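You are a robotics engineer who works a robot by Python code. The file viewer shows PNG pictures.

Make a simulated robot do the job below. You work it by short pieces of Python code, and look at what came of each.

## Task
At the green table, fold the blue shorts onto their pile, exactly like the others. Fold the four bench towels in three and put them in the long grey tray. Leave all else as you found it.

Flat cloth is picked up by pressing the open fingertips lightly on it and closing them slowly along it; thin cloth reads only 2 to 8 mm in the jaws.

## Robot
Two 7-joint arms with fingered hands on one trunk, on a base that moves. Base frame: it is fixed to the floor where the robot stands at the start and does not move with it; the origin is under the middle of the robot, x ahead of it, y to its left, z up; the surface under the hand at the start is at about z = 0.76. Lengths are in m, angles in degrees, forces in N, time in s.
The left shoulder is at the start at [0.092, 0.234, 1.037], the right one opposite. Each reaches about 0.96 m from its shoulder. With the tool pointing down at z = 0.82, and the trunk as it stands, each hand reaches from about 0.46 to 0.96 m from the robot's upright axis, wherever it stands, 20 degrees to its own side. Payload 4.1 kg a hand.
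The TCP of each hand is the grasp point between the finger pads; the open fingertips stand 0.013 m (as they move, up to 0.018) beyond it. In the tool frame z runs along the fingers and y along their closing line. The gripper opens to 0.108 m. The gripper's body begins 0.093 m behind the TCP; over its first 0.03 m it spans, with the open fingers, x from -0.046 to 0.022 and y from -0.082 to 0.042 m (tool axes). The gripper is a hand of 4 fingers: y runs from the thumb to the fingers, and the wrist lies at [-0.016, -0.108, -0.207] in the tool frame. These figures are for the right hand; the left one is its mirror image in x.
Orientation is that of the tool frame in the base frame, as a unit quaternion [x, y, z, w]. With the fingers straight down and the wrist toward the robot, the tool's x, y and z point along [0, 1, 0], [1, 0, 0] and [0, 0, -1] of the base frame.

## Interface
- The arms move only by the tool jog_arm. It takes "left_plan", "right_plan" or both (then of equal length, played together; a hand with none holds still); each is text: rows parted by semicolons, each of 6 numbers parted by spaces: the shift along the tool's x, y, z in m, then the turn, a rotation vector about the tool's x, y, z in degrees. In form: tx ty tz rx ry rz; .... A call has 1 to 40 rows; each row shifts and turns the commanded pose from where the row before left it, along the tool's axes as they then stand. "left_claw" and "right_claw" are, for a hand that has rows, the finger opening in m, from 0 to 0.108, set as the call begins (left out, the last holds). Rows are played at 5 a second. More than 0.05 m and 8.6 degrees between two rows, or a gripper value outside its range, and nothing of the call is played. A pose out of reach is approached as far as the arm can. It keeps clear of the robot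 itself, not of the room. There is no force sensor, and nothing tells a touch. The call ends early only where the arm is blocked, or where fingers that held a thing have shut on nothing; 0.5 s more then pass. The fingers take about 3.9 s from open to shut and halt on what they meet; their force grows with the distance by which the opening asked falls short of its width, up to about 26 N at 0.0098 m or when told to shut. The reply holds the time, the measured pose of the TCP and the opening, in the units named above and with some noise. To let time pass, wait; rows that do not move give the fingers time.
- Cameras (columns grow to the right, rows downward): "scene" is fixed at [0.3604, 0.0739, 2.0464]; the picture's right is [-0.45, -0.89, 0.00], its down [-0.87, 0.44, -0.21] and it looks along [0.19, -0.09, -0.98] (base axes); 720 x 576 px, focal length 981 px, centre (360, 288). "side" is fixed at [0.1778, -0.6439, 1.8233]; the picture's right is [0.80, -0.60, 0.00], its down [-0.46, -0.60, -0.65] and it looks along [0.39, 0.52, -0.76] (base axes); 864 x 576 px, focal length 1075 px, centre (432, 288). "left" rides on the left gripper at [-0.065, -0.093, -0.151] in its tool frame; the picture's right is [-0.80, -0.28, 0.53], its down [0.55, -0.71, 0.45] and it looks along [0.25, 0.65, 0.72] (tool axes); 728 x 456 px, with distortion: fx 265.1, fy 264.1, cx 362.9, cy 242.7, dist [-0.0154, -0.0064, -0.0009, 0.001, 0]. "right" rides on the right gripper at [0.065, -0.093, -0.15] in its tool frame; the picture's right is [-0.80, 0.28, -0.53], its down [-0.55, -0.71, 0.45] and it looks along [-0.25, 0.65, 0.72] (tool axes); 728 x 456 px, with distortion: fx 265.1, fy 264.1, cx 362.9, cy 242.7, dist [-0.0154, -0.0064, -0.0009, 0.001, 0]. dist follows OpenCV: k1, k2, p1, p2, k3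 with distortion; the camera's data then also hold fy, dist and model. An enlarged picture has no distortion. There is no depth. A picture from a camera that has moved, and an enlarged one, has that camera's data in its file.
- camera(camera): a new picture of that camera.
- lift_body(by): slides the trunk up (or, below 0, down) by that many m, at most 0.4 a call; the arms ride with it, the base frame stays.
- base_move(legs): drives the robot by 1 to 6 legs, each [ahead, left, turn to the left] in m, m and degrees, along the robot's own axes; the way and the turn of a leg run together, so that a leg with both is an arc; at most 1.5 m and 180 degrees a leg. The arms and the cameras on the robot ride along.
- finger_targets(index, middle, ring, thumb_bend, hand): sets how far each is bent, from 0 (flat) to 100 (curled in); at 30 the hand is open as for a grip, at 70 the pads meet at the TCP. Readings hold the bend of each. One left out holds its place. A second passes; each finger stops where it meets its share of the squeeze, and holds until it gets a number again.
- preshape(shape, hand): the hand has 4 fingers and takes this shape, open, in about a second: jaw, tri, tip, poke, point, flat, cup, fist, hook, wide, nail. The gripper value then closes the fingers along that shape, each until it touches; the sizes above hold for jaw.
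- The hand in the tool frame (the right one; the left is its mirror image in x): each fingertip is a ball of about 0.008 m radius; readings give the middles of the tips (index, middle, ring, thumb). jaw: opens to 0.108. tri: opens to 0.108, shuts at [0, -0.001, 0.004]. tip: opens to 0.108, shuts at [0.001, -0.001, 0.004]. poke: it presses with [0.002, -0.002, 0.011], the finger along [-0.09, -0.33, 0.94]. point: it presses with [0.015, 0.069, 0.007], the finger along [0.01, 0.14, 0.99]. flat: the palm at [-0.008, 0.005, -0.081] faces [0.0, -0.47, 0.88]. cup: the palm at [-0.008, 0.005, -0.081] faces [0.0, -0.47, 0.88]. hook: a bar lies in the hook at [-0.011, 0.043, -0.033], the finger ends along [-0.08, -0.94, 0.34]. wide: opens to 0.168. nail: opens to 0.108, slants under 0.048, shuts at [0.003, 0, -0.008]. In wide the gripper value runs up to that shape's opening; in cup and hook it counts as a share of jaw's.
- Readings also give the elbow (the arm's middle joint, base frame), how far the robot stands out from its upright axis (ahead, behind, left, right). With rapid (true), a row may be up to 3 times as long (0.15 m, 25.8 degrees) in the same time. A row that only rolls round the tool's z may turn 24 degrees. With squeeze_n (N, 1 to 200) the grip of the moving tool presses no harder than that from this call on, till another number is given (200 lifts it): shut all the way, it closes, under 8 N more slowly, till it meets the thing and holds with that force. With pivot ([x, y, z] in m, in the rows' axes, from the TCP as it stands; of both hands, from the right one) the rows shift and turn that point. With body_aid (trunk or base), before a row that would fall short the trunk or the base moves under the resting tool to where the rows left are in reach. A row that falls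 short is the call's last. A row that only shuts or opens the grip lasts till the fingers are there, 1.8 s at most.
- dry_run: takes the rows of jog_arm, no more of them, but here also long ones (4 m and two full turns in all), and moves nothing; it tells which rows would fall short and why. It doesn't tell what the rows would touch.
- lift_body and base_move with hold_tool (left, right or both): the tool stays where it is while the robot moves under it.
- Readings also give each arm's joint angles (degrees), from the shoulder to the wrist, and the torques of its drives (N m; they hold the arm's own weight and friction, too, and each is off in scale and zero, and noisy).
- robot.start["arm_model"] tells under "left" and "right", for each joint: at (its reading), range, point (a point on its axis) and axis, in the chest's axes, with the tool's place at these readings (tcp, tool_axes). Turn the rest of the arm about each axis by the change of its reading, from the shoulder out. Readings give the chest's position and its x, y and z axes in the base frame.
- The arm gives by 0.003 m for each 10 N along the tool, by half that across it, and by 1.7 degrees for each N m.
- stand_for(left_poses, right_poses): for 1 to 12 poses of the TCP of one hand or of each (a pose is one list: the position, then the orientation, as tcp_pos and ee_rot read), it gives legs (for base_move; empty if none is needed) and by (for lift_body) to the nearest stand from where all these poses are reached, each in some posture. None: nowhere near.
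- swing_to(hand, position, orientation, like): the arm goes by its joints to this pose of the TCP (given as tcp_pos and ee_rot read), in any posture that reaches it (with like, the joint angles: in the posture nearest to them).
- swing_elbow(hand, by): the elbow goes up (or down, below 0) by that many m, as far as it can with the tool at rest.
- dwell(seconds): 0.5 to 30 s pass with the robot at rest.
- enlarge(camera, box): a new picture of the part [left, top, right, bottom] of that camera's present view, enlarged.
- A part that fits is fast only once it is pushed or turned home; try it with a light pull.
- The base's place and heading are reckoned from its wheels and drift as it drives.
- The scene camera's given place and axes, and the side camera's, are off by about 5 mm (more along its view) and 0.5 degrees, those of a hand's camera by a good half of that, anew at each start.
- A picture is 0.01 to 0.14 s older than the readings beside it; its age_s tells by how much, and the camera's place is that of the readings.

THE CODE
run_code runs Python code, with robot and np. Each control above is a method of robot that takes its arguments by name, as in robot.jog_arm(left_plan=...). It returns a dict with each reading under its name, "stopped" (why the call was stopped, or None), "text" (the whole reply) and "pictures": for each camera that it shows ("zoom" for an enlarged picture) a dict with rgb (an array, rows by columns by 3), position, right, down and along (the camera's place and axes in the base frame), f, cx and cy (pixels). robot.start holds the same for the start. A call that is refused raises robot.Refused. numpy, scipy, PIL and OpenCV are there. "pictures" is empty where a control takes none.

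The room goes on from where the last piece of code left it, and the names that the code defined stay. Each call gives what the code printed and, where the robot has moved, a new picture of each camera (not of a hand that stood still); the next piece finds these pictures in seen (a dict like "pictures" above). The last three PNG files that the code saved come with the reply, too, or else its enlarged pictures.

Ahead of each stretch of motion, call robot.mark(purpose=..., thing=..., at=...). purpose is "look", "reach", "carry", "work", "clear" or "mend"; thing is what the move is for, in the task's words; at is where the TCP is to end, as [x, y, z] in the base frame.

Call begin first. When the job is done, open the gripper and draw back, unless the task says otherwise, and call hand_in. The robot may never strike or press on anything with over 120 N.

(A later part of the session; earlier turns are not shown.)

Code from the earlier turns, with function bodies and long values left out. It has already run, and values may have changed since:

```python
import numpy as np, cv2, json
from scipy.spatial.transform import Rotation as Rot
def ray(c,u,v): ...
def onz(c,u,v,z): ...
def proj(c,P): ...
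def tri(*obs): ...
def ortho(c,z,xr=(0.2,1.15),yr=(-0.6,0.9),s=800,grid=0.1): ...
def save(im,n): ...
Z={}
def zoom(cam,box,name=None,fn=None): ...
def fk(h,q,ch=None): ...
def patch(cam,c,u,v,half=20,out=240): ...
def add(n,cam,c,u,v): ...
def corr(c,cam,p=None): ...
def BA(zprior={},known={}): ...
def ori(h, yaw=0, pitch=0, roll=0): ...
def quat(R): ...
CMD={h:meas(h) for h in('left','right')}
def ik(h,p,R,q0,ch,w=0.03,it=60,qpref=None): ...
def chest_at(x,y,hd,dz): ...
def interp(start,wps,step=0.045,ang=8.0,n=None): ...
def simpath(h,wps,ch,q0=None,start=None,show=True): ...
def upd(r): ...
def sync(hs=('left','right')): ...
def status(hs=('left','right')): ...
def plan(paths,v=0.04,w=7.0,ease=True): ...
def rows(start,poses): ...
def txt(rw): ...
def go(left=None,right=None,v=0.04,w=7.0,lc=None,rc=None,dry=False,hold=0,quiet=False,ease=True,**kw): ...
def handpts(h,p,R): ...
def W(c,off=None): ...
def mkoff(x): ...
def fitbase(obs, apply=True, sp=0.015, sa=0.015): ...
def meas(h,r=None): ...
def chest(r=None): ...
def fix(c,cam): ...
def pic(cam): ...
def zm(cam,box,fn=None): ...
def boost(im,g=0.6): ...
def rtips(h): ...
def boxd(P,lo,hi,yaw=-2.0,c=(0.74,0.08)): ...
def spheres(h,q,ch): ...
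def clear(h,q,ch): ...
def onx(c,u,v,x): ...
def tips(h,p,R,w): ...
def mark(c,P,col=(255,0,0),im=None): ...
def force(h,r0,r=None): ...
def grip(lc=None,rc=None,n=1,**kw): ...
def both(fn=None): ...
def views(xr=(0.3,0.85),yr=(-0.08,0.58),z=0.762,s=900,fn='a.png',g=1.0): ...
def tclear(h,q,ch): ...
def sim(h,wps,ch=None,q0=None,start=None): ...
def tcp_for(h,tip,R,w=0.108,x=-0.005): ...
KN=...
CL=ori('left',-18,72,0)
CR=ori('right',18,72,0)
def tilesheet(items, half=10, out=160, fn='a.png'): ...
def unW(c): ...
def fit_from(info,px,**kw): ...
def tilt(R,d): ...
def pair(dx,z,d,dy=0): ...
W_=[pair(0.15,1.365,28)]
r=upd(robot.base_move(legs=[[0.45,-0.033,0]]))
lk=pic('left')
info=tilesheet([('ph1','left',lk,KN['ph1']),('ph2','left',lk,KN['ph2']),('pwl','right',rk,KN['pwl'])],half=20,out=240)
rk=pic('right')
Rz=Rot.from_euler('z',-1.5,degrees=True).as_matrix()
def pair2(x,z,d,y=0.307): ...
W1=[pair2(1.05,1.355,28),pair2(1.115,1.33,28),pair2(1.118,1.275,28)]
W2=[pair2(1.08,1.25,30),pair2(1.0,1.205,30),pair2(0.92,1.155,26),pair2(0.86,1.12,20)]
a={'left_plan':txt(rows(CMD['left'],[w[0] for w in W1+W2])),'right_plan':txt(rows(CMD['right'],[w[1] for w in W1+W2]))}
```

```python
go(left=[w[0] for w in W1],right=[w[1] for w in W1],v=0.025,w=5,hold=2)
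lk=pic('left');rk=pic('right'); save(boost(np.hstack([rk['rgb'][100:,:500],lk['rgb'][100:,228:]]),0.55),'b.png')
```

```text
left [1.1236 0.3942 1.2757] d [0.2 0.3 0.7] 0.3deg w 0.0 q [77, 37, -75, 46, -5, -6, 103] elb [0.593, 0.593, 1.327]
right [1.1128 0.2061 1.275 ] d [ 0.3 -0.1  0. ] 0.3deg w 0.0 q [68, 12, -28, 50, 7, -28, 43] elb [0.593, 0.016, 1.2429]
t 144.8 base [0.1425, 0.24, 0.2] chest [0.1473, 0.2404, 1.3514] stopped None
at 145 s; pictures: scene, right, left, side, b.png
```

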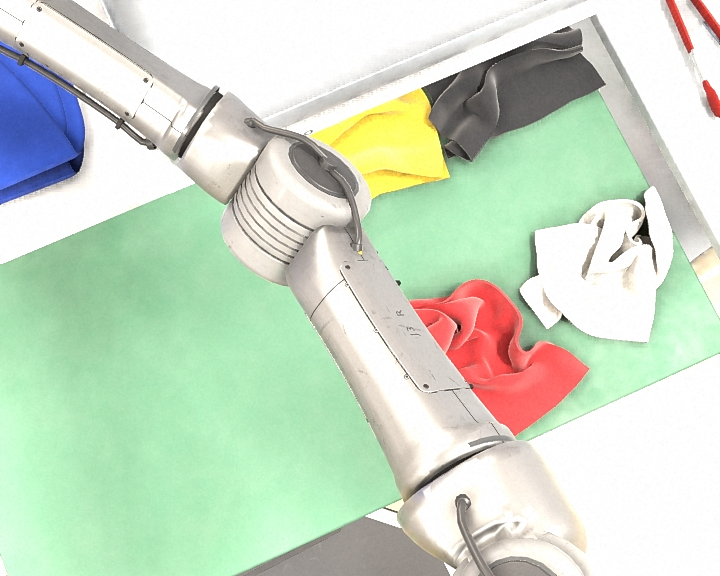

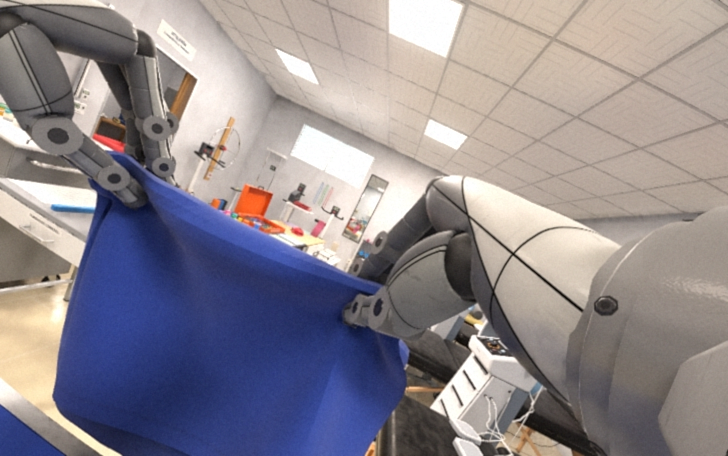

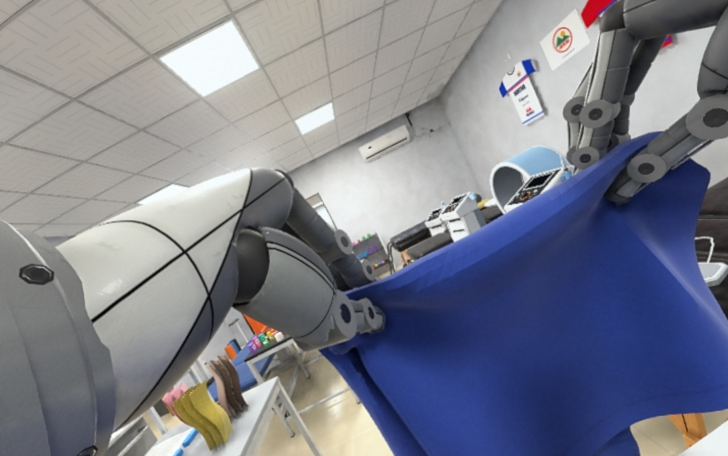

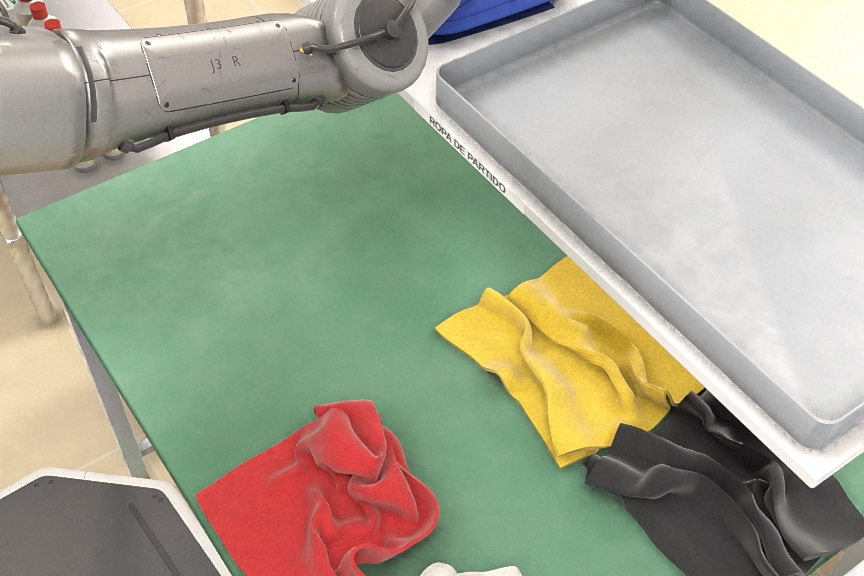

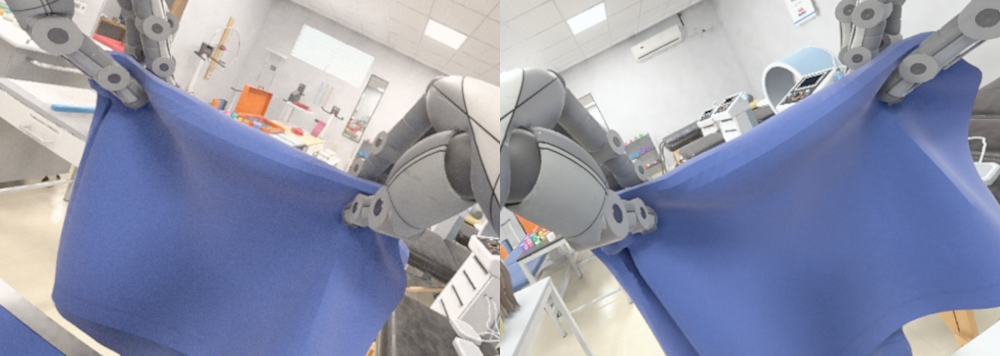

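```python
W2=[pair2(1.07,1.255,30),pair2(1.0,1.205,32),pair2(0.95,1.172,30)]
go(left=[w[0] for w in W2],right=[w[1] for w in W2],v=0.02,w=5)
lk=pic('left');rk=pic('right'); save(boost(np.hstack([rk['rgb'][100:,:500],lk['rgb'][100:,228:]]),0.55),'b.png')
```

```text
left [0.9561 0.3982 1.1721] d [0.6 0.1 0.1] 0.3deg w 0.0 q [61, 55, -74, 91, -21, -30, 115] elb [0.511, 0.722, 1.283]
right [0.9446 0.2111 1.1717] d [ 0.   0.7 -0.3] 0.3deg w 0.0 q [40, 14, -30, 92, -9, -47, 49] elb [0.491, -0.0411, 1.085]
t 150.7 base [0.1425, 0.24, 0.2] chest [0.1457, 0.2408, 1.3513] stopped None
at 151 s; pictures: scene, right, left, side, b.png
```

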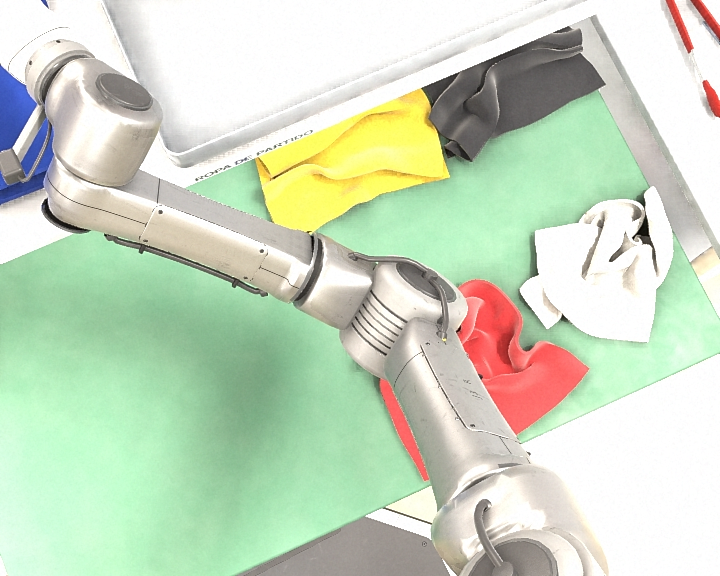

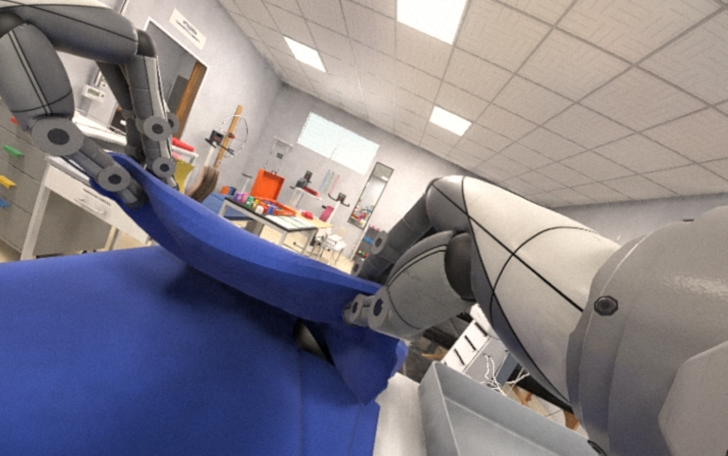

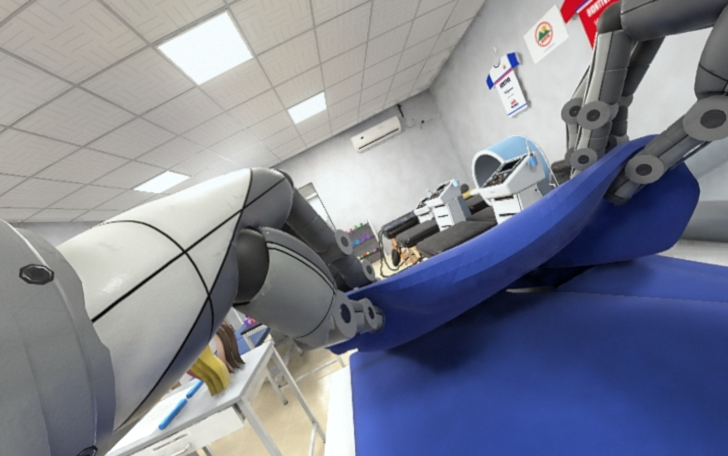

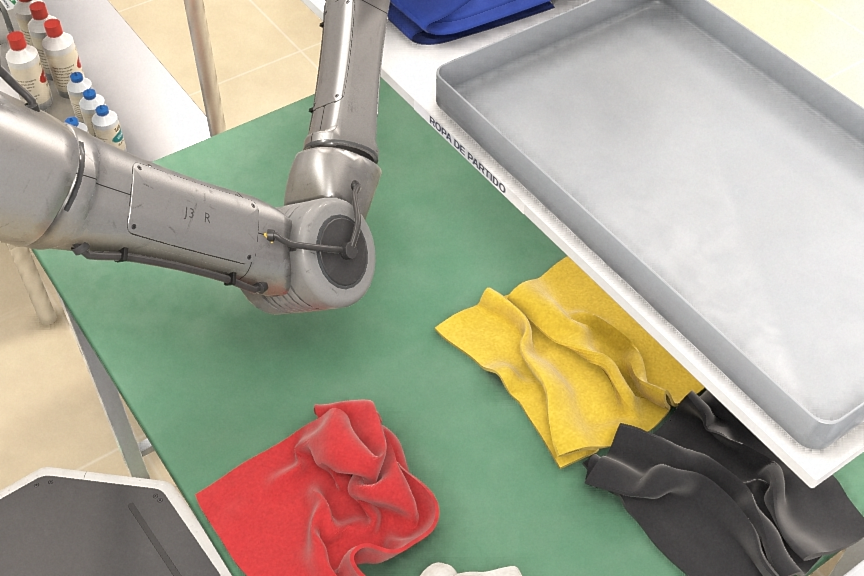

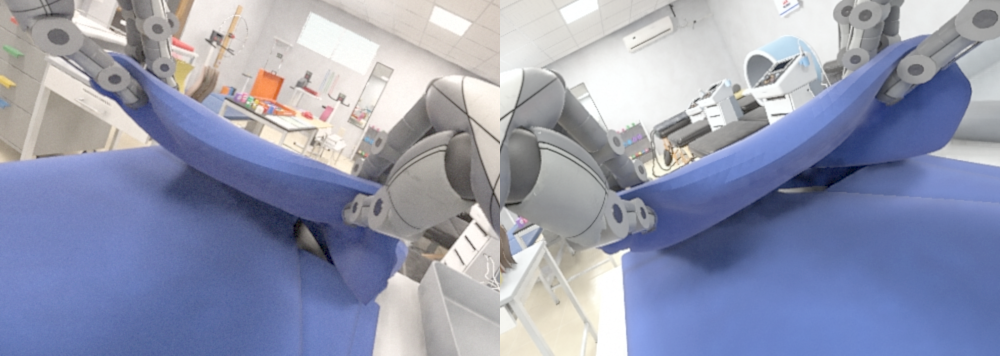

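```python
W3=[pair2(0.90,1.143,27),pair2(0.862,1.122,24)]
go(left=[w[0] for w in W3],right=[w[1] for w in W3],v=0.015,w=5)
lk=pic('left');rk=pic('right'); save(boost(np.hstack([rk['rgb'][100:,:500],lk['rgb'][100:,228:]]),0.55),'b.png')
a=zm('side',[360,0,600,120]); save(boost(a['rgb'],0.65),'a.png')
```

```text
left [0.8684 0.4005 1.1221] d [0.9 0.2 0.1] 0.4deg w 0.0 q [46, 57, -69, 102, -39, -39, 120] elb [0.458, 0.752, 1.225]
right [0.8567 0.2128 1.1225] d [0.1 0.2 0.5] 0.3deg w 0.0 q [25, 13, -34, 103, -25, -41, 54] elb [0.404, -0.054, 1.021]
t 153.1 base [0.1425, 0.24, 0.2] chest [0.1446, 0.2409, 1.3508] stopped None
at 153 s; pictures: scene, right, left, side, b.png, a.png
```

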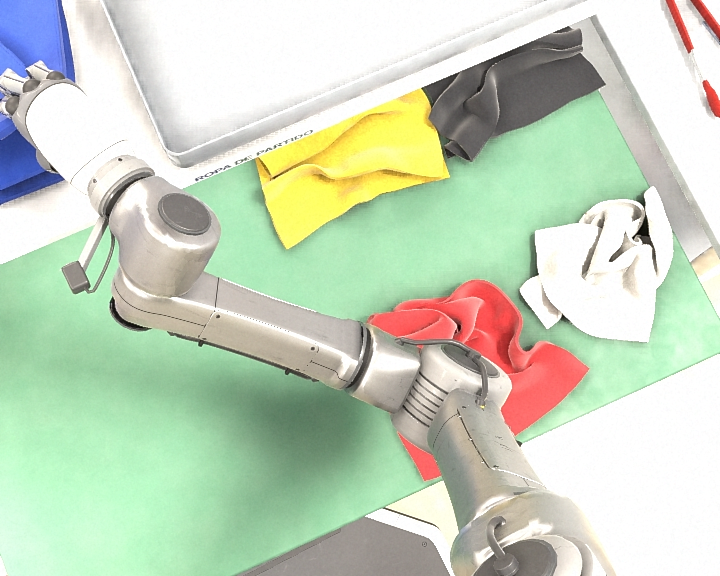

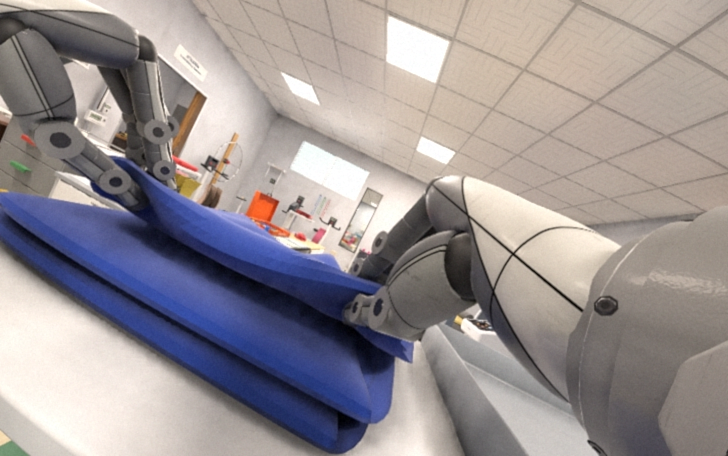

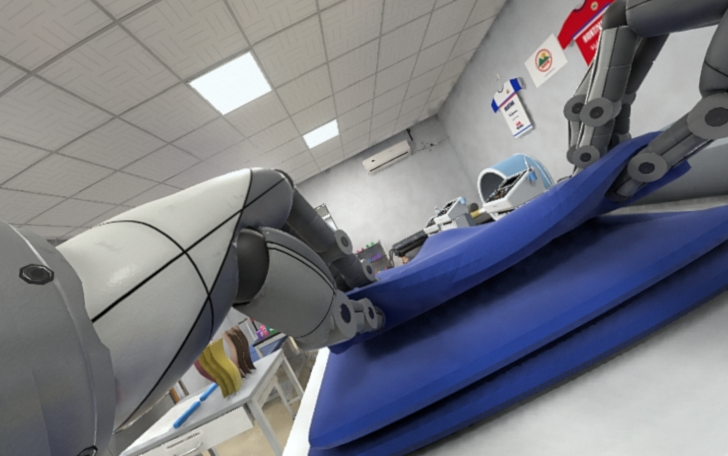

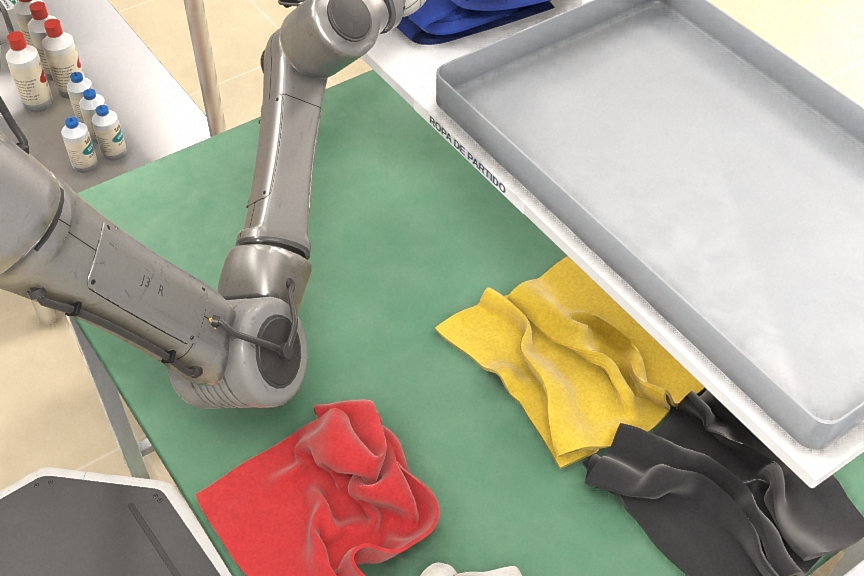

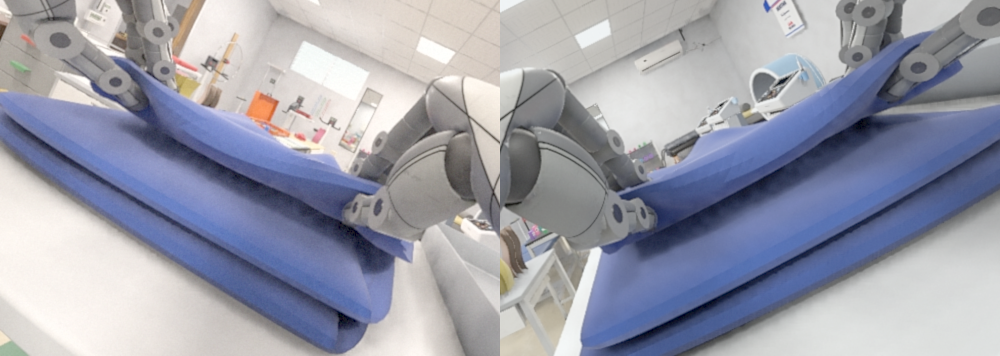

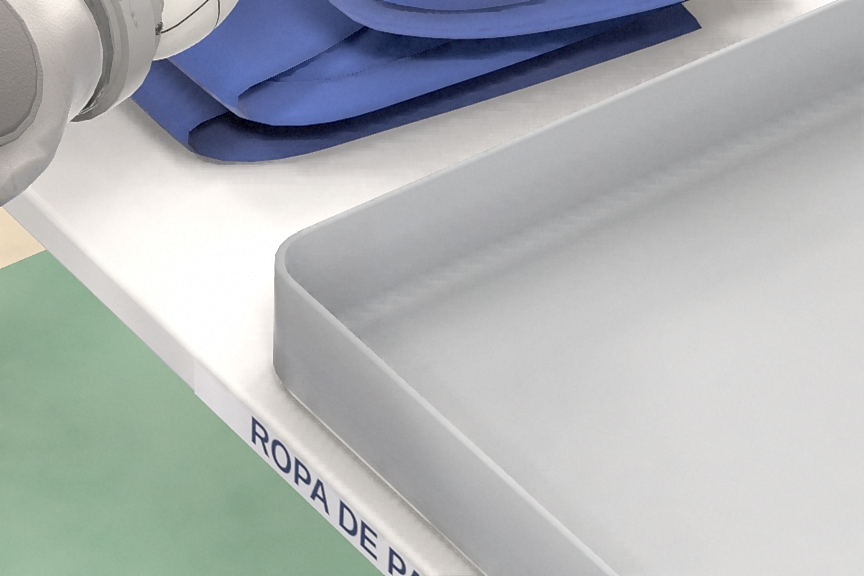

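```python
KN.update(pfr=[0.8077,0.1797,1.0756],pfl=[0.8191,0.4527,1.081],pfrl=[0.7961,0.1925,1.0587])
for k in('pfr','pfl','pfrl'): print(k,proj(rk,np.array(KN[k])).round(0),proj(lk,np.array(KN[k])).round(0))
print('pfl',tri((lk,311,445),(rk,0,200)))
print('my right corner',tri((rk,412,345),(lk,697,150)))
print(rtips('left').round(3),rtips('right').round(3))
print('left edge of mine',onz(lk,328,350,1.105).round(3), 'pile left edge',onz(lk,328,360,1.085).round(3))
```

```text
pfr [373. 419.] [760. 202.]
pfl [ -2. 192.] [312. 437.]
pfrl [336. 451.] [783. 238.]
pfl (array([0.8259, 0.4583, 1.0734]), [0.0, 0.0])
my right corner (array([0.8318, 0.1717, 1.1133]), [0.0014, 0.0014])
[[0.871 0.39  1.122]
 [0.878 0.41  1.119]
 [0.876 0.427 1.119]
 [0.86  0.401 1.107]] [[0.861 0.223 1.124]
 [0.866 0.208 1.122]
 [0.864 0.186 1.12 ]
 [0.85  0.212 1.11 ]]
left edge of mine [0.854 0.434 1.105] pile left edge [0.895 0.448 1.085]
at 153 s; pictures: none, as the robot has not moved
```

```python
w=pair2(0.841,1.116,24,y=0.314)
go(left=[w[0]],right=[w[1]],v=0.008); print(rtips('left')[3],rtips('right')[3])
robot.mark(purpose='clear',thing='blue shorts',at=[0.76,0.31,1.12])
def sh(w,d): return [(w[0]+np.array(d),w[1])]
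go(left=sh(w[0],[0.005,0,0.007]),right=sh(w[1],[0.005,0,0.007]),lc=0.03,rc=0.03,v=0.003,hold=2)
print(rtips('left')[3],rtips('right')[3])
go(left=sh(w[0],[-0.02,0,0.006])+sh(w[0],[-0.06,0,0.008]),right=sh(w[1],[-0.02,0,0.006])+sh(w[1],[-0.06,0,0.008]),v=0.02)
lk=pic('left');rk=pic('right'); save(boost(np.hstack([rk['rgb'][100:,:500],lk['rgb'][100:,228:]]),0.55),'b.png')
```

```text
left [0.8468 0.4077 1.1167] d [ 0.3 -0.2  0.7] 0.3deg w 0.0 q [44, 59, -69, 106, -41, -40, 120] elb [0.442, 0.763, 1.222]
right [0.8353 0.2206 1.1163] d [-0.2  0.6  0.3] 0.4deg w 0.0 q [23, 12, -35, 106, -27, -42, 54] elb [0.387, -0.048, 1.012]
t 154.9 base [0.1425, 0.24, 0.2] chest [0.1442, 0.2407, 1.3508] stopped None
[0.83863809 0.40839731 1.10201386] [0.82860878 0.22021366 1.1036539 ]
left [0.8523 0.4085 1.1228] d [ 0.8  0.6 -0.2] 0.2deg w 0.0314 q [45, 59, -70, 105, -40, -40, 120] elb [0.447, 0.762, 1.228]
right [0.841  0.2204 1.1227] d [ 0.5  0.3 -0.3] 0.4deg w 0.0314 q [24, 12, -35, 105, -26, -43, 53] elb [0.395, -0.049, 1.015]
t 157.2 base [0.1425, 0.24, 0.2] chest [0.1439, 0.241, 1.3503] stopped None
[0.83939294 0.41226924 1.1029745 ] [0.82775331 0.21880934 1.10245029]
left [0.7873 0.4077 1.1241] d [ 0.8 -0.1  0.1] 0.2deg w 0.0304 q [41, 63, -71, 117, -41, -47, 117] elb [0.419, 0.783, 1.231]
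right [0.7764 0.2203 1.1235] d [ 0.9  0.2 -0.5] 0.4deg w 0.0314 q [17, 12, -38, 116, -29, -48, 52] elb [0.351, -0.054, 0.996]
t 158.8 base [0.1425, 0.24, 0.2] chest [0.1432, 0.241, 1.3503] stopped None
at 159 s; pictures: scene, right, left, side, b.png
```

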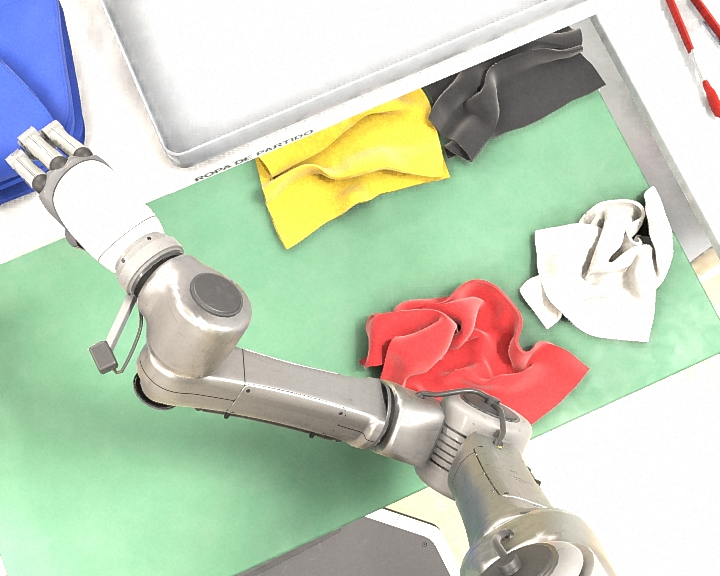

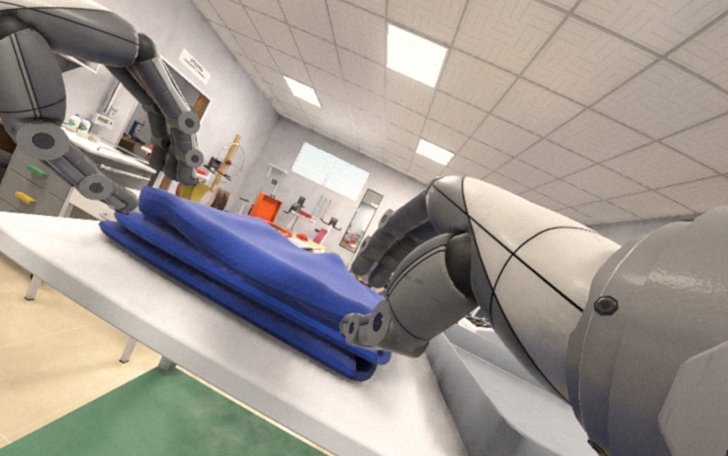

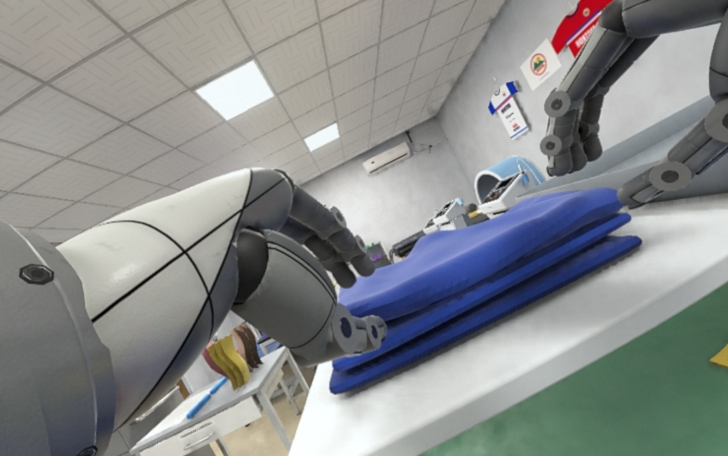

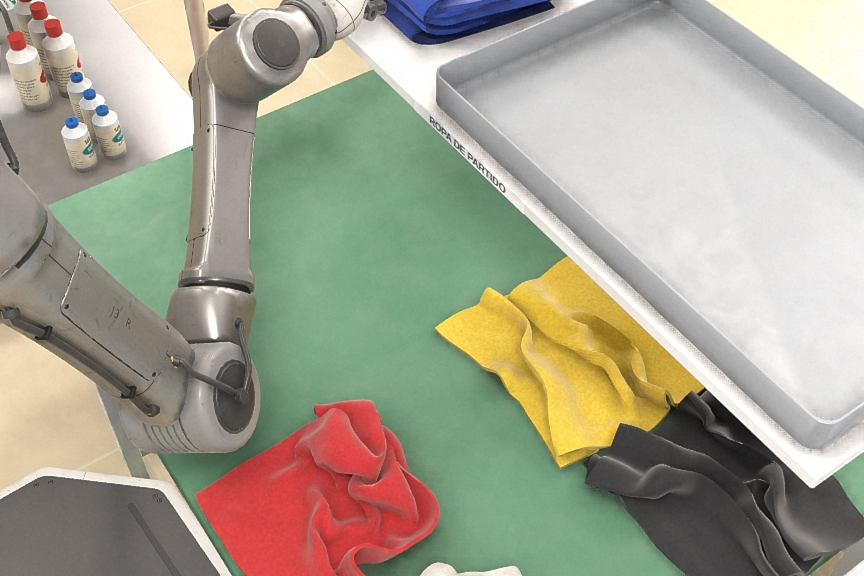

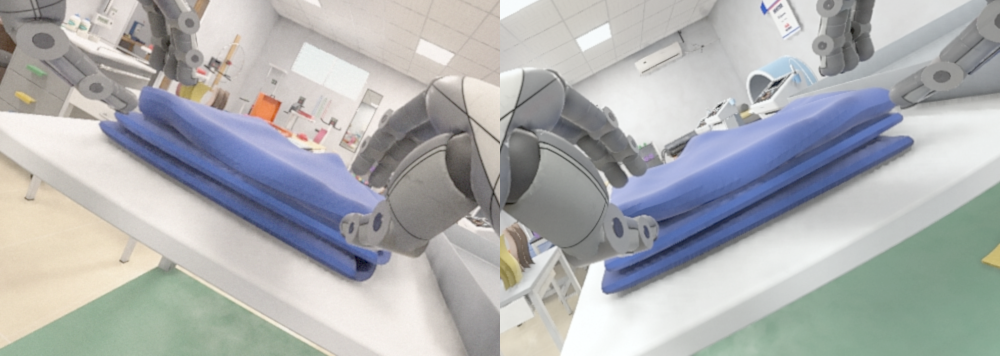

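```python
PL=[((0.765,0.44,1.17),ori('left',-15,30,5)),((0.75,0.49,1.24),ori('left',-10,6,0))]
PR=[((0.755,0.17,1.17),ori('right',22,30,5)),((0.74,0.10,1.23),ori('right',30,6,0))]
sim('left',PL);sim('right',PR)
go(left=PL,right=PR,lc=0.036,rc=0.036,v=0.04,w=7)
lk=pic('left');rk=pic('right')
save(boost(np.hstack([ortho(c,1.10,xr=(0.74,1.14),yr=(0.08,0.52),s=1300,grid=0.05) for c in(lk,rk)]),0.7),'a.png')
```

```text
l [0.765 0.44  1.17 ] e0.000 [ 61  72 -81 133   0 -62  92] elb [0.45 0.8  1.34] wr [0.57 0.49 1.3 ] shelf (0.022, 16) table (0.307, 2)
l [0.75 0.49 1.24] e0.000 [ 84  82 -81 132  56 -60  73] elb [0.42 0.8  1.45] wr [0.63 0.53 1.43] shelf (0.102, 16) table (0.438, 2)
r [0.755 0.17  1.17 ] e0.000 [ 32  26 -37 130   2 -80  38] elb [ 0.44 -0.12  1.07] wr [0.57 0.1  1.3 ] shelf (0.022, 16) table (0.176, 4)
r [0.74 0.1  1.23] e0.000 [  47   38  -20  129   51 -100   33] elb [ 0.51 -0.18  1.18] wr [0.64 0.02 1.42] shelf (0.062, 16) table (0.255, 4)
left [0.751  0.4907 1.2393] d [ 1.   0.7 -0.7] 0.2deg w 0.0353 q [84, 83, -80, 133, 56, -59, 72] elb [0.416, 0.798, 1.454]
right [0.741  0.1    1.2291] d [ 1.   0.  -0.9] 0.3deg w 0.034 q [47, 38, -21, 129, 51, -100, 34] elb [0.508, -0.184, 1.178]
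t 161.5 base [0.1425, 0.24, 0.2] chest [0.1439, 0.2403, 1.3507] stopped None
at 162 s; pictures: scene, right, left, side, a.png
```

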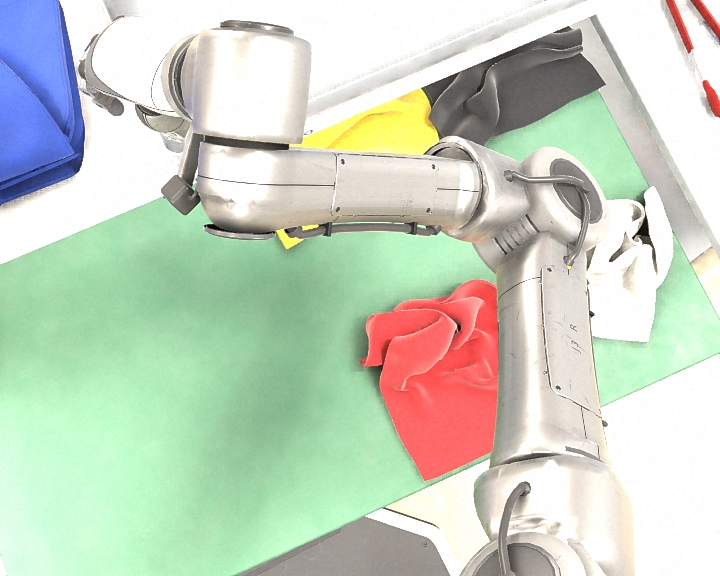

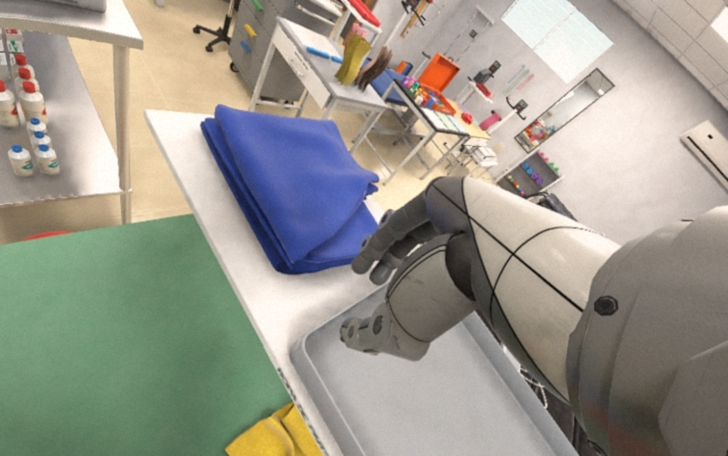

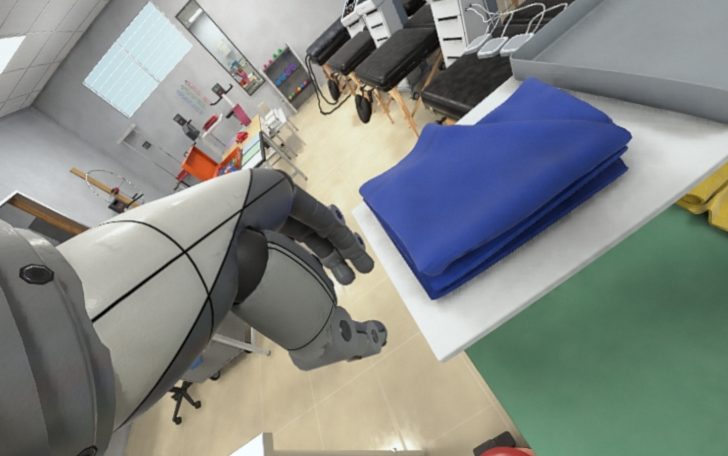

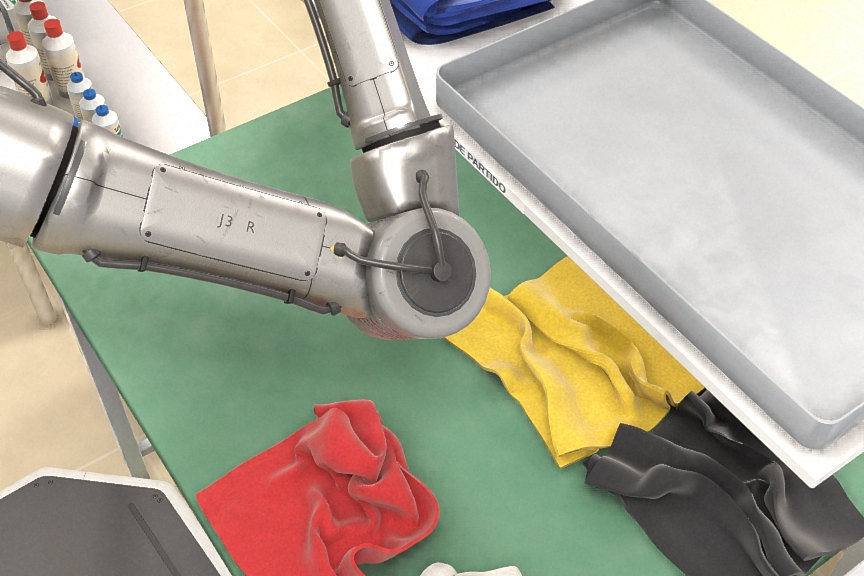

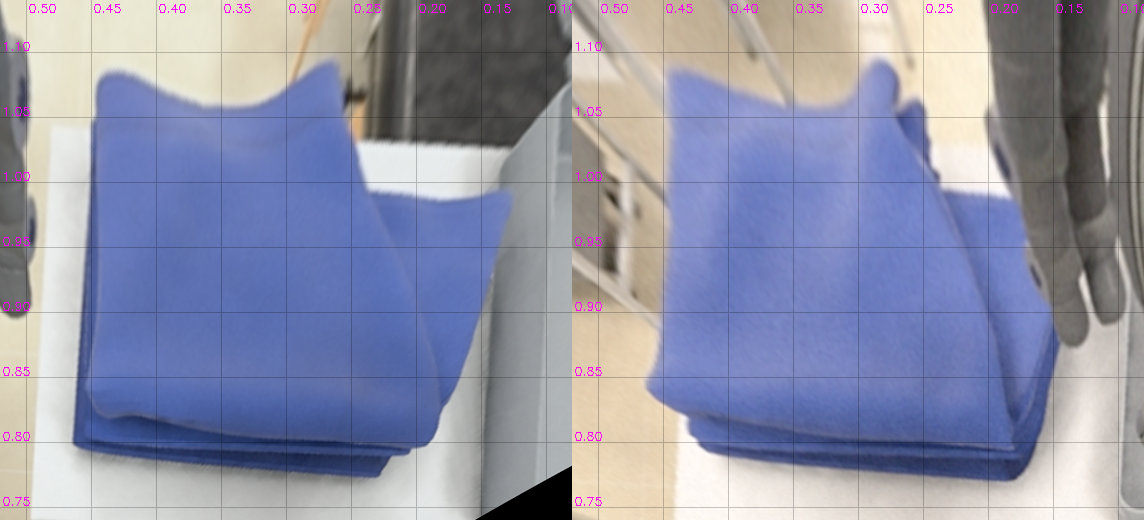

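```python
a=zm('left',[340,60,660,310]); save(boost(a['rgb'],0.6),'a.png')
b=zm('right',[180,80,420,290]); save(boost(b['rgb'],0.6),'b.png')
print('tray',[onz(a,*p,1.093).round(3) for p in[(385,-3)]], onz(lk,510,57,1.093).round(3))
for p in[(439,74),(822,423),(655,-3)]: print(onz(pic('side'),*p,1.093).round(3))
save(ortho(pic('side'),1.055,xr=(0.68,1.15),yr=(-0.52,0.2),s=1200,grid=0.05),'c.png')
```

```text
tray [array([1.081, 0.064, 1.093])] [1.085 0.076 1.093]
[0.755 0.088 1.093]
[ 0.732 -0.455  1.093]
[1.046 0.052 1.093]
at 162 s; pictures: a.png, b.png, c.png
```

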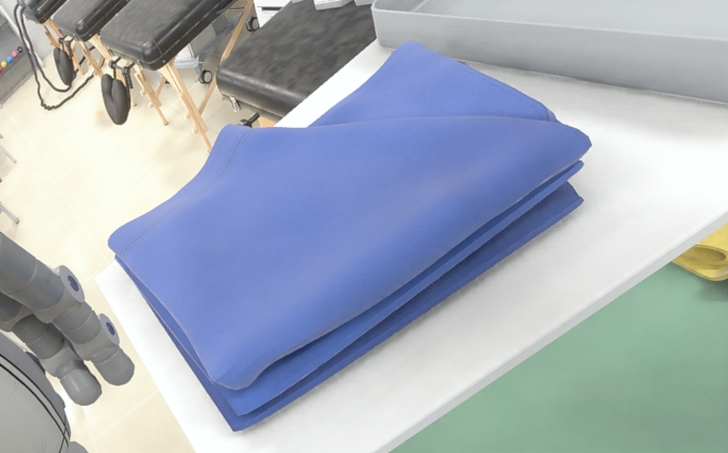

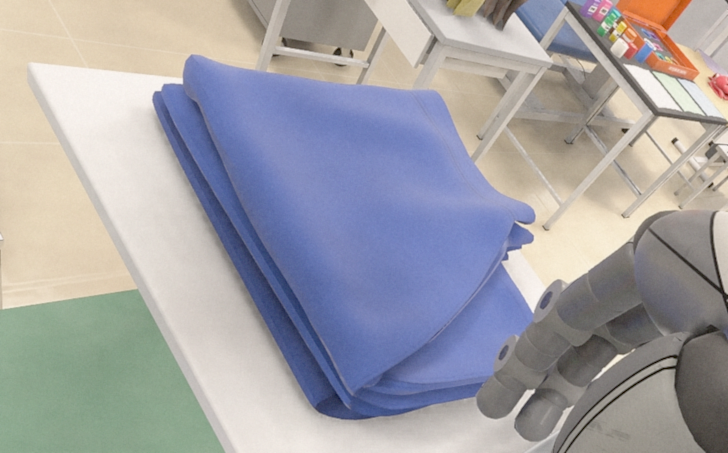

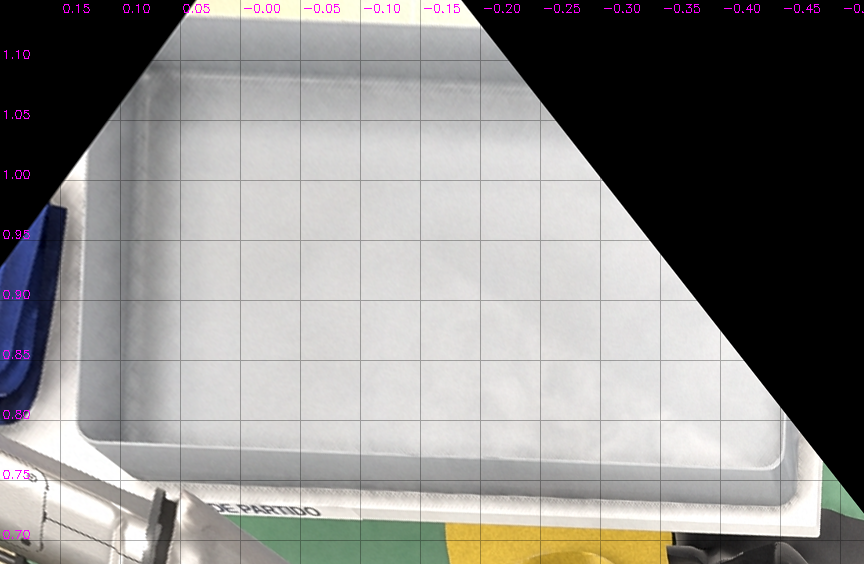

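```python
robot.mark(purpose='reach',thing='red towel, two near corners',at=[0.37,-0.03,0.772])
r=upd(robot.base_move(legs=[[-0.20,-0.345,0]])); sync()
r=upd(robot.lift_body(by=-0.16)); sync(); status()
lk=pic('left');rk=pic('right')
info=tilesheet([(k,'right',rk,KN[k]) for k in('yL','yR')]+[(k,'left',lk,KN[k]) for k in('yL','yR')],half=15,out=200)
```

```text
left [0.5474 0.1306 1.0799] d [0. 0. 0.] 0.0deg w 0.0353 q [84, 83, -80, 133, 56, -59, 72] elb [0.214, 0.436, 1.294]
right [ 0.5377 -0.2604  1.0697] d [0. 0. 0.] 0.0deg w 0.034 q [47, 38, -21, 129, 51, -100, 34] elb [0.308, -0.546, 1.018]
t 166.7 base [-0.0646, -0.1246, 0.0] chest [-0.0586, -0.1224, 1.19] stopped None
at 167 s; pictures: scene, right, left, side, a.png
```

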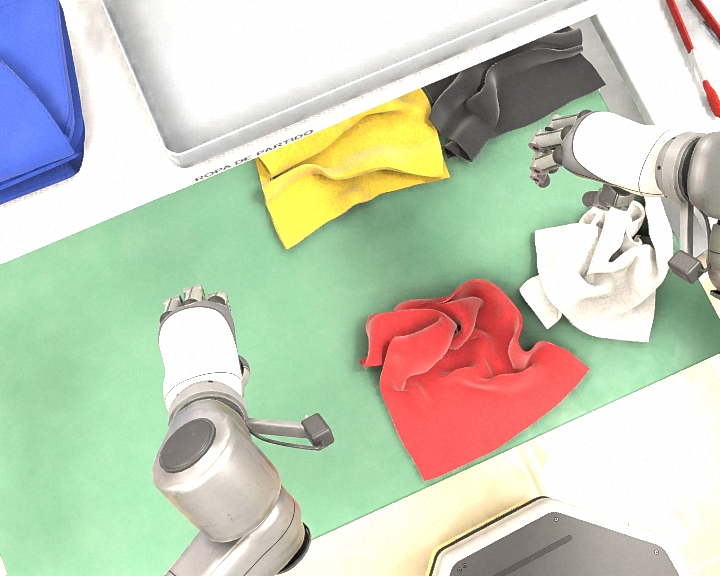

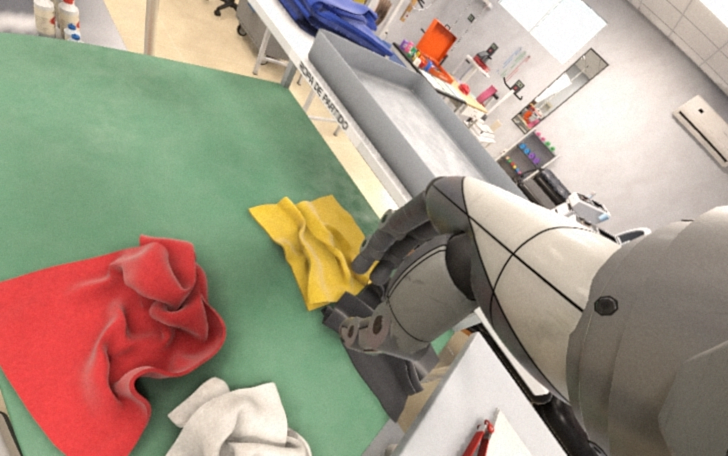

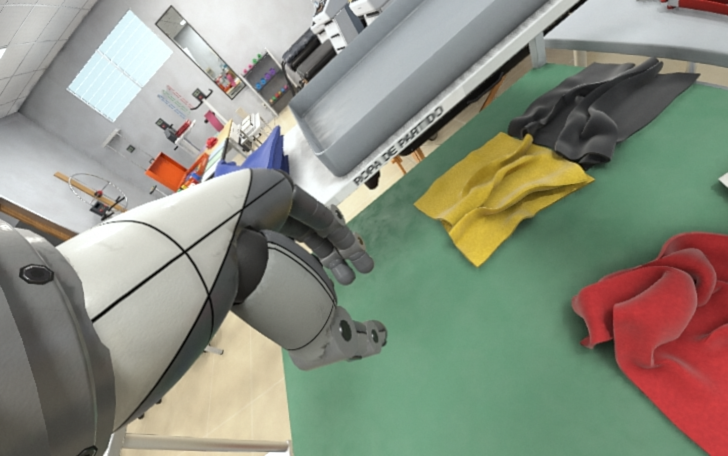

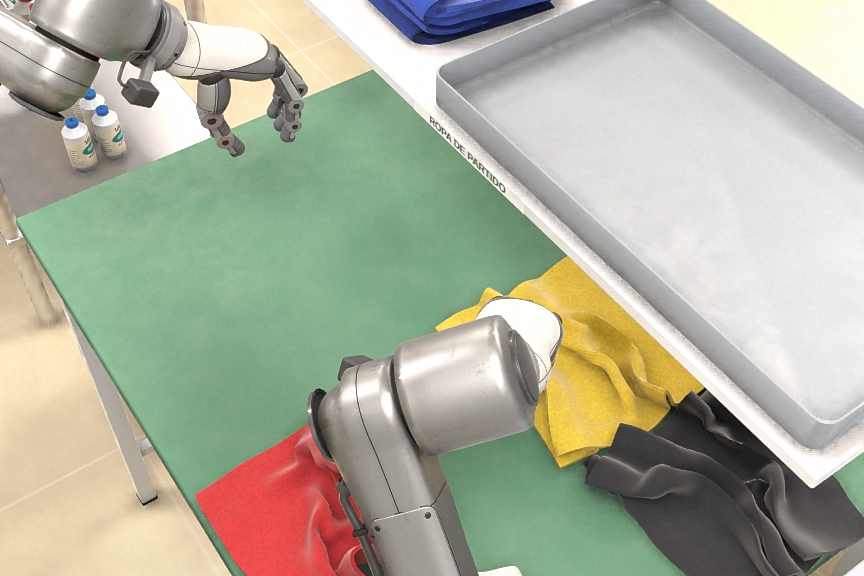

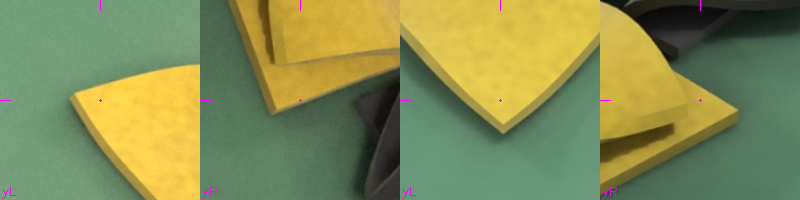

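```python
fit_from(info,[(77,93),(276,110),(504,124),(738,111)]); status()
sc=zm('scene',[330,170,700,500]); save(ortho(sc,0.762,xr=(0.3,0.62),yr=(-0.52,0.05),s=1900,grid=0.05),'a.png')
```

```text
offset mm,deg [  8.3 -10.5] 0.67 res mm [ 0.3  2.4 -1.1  0.2  2.4 -1.6 -2.5  2.4]
left [0.5527 0.1273 1.0799] d [0. 0. 0.] 0.0deg w 0.0353 q [84, 83, -80, 133, 56, -59, 72] elb [0.214, 0.436, 1.294]
right [ 0.5476 -0.2638  1.0697] d [0. 0. 0.] 0.0deg w 0.034 q [47, 38, -21, 129, 51, -100, 34] elb [0.308, -0.546, 1.018]
t 166.7 base [-0.0646, -0.1246, 0.0] chest [-0.0586, -0.1224, 1.19] stopped None
at 167 s; pictures: a.png
```

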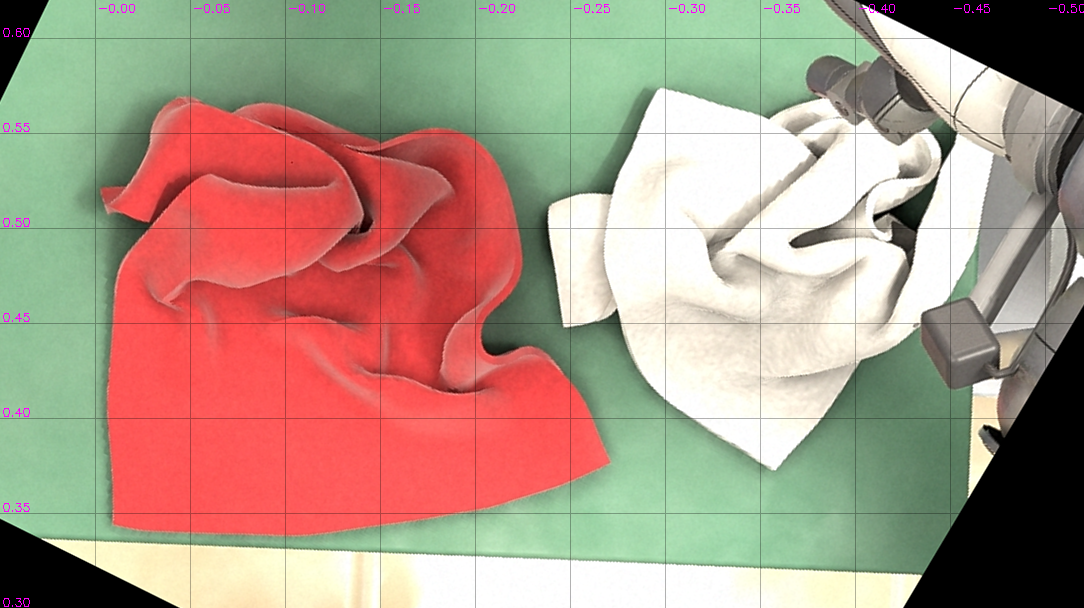

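```python
def corner(h,c,yaw,w=0.036,t=0.016,z=0.771,pitch=0,roll=0):
    R=ori(h,yaw,pitch,roll); d=np.array([np.cos(np.radians(yaw)),np.sin(np.radians(yaw))])
    s=1 if h=='right' else -1
    p=np.r_[np.array(c[:2])+d*(t+w/2+0.008),z]+R[:,0]*s*0.002; p[2]=z
    return p,R
def up(w,dz,d=(0,0)): return (w[0]+np.array([d[0],d[1],dz]),w[1])
gL=corner('left',(0.344,-0.009),-47); gR=corner('right',(0.377,-0.271),64)
print(gL[0],gR[0])
PL=[((0.44,0.02,0.90),ori('left',-35,3,0)),up(gL,0.025)]
PR=[((0.45,-0.245,0.90),ori('right',52,3,0)),up(gR,0.025)]
HL=ori('left',0,0,-35);HR=ori('right',0,0,-35)
ql=sim('left',PL+[((0.43,0.0,0.95),ori('left',-20,0,-20)),((0.42,0.04,1.18),HL),((0.68,0.06,0.88),HL)])
qr=sim('right',PR+[((0.43,-0.2,0.95),ori('right',20,0,-20)),((0.42,-0.16,1.18),HR),((0.68,-0.14,0.88),HR)])
```

```text
[ 0.37118122 -0.04108085  0.771     ] [ 0.393614   -0.23237391  0.771     ]
l [0.44 0.02 0.9 ] e0.000 [ 64  70 -90 140  25 -52  72] elb [0.26 0.42 1.18] wr [0.35 0.1  1.1 ] shelf (0.111, 12) table (0.245, 2)
l [ 0.371 -0.041  0.796] e0.000 [ 53  56 -95 136  12 -55  66] elb [0.28 0.38 1.07] wr [0.31 0.05 1.  ] shelf (0.232, 14) table (0.148, 17)
l [0.43 0.   0.95] e0.000 [ 66  74 -86 143  35 -46  90] elb [0.24 0.43 1.2 ] wr [0.36 0.12 1.14] shelf (0.216, 14) table (0.163, 18)
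l [0.42 0.04 1.18] e0.046 [ 153   91 -147  144   64  -26  108] elb [0.09 0.42 1.43] wr [0.33 0.19 1.35] shelf (0.214, 12) table (0.296, 18)
l [0.68 0.06 0.88] e0.027 [  78   59 -109   81  -20    3  167] elb [0.33 0.36 1.2 ] wr [0.57 0.19 1.04] shelf (0.041, 17) table (0.172, 2)
r [ 0.45  -0.245  0.9  ] e0.000 [ 23  36 -27 136  47 -87  11] elb [ 0.2  -0.56  0.91] wr [ 0.39 -0.35  1.1 ] shelf (0.098, 12) table (0.147, 4)
r [ 0.394 -0.232  0.796] e0.000 [ 14  36 -36 133  43 -78  -3] elb [ 0.14 -0.57  0.89] wr [ 0.36 -0.34  1.  ] shelf (0.222, 14) table (0.148, 17)
r [ 0.43 -0.2   0.95] e0.000 [  25   23  -24  142   37 -103   48] elb [ 0.21 -0.48  0.88] wr [ 0.36 -0.32  1.14] shelf (0.207, 14) table (0.095, 4)
r [ 0.42 -0.16  1.18] e0.032 [  59   31  -18  144   60 -115  102] elb [ 0.37 -0.49  1.06] wr [ 0.34 -0.29  1.34] shelf (0.201, 14) table (0.076, 4)
r [ 0.68 -0.14  0.88] e0.018 [ 39 -15  10  87   9 -80  21] elb [ 0.26 -0.24  0.91] wr [ 0.57 -0.27  1.04] shelf (0.035, 17) table (0.084, 4)
at 167 s; pictures: none, as the robot has not moved
```

```python
r=upd(robot.swing_elbow(hand='right',by=0.15))
PL=[((0.45,0.02,0.91),ori('left',-35,3,0)),up(gL,0.02)]
PR=[((0.46,-0.245,0.91),ori('right',52,3,0)),up(gR,0.02)]
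r0=go(left=PL,right=PR,v=[0.045,0.03],w=7)
def landing(fn='a.png',z=0.761,hs=('left','right')):
    ims=[]
    for h in hs:
        c=zm(h,[260,190,520,450] if h=='left' else [210,190,470,450]); T=rtips(h); im=mark(c,T); T[:,2]=z; ims.append(mark(c,T,(0,255,255),im)[:,130:600]); Z[h]=c
    save(boost(np.hstack(ims),0.8),fn)
landing()
```

```text
left [ 0.3701 -0.0415  0.7913] d [-1.1 -0.4  0.3] 0.2deg w 0.0353 q [53, 56, -96, 136, 11, -54, 67] elb [0.273, 0.379, 1.076]
right [ 0.3939 -0.2327  0.7915] d [ 0.3 -0.4  0.5] 0.2deg w 0.034 q [34, 57, -67, 134, 38, -52, 21] elb [0.207, -0.647, 1.018]
t 171.5 base [-0.0647, -0.1246, 0.0] chest [-0.0592, -0.1232, 1.19] stopped None
at 172 s; pictures: scene, right, left, side, a.png
```

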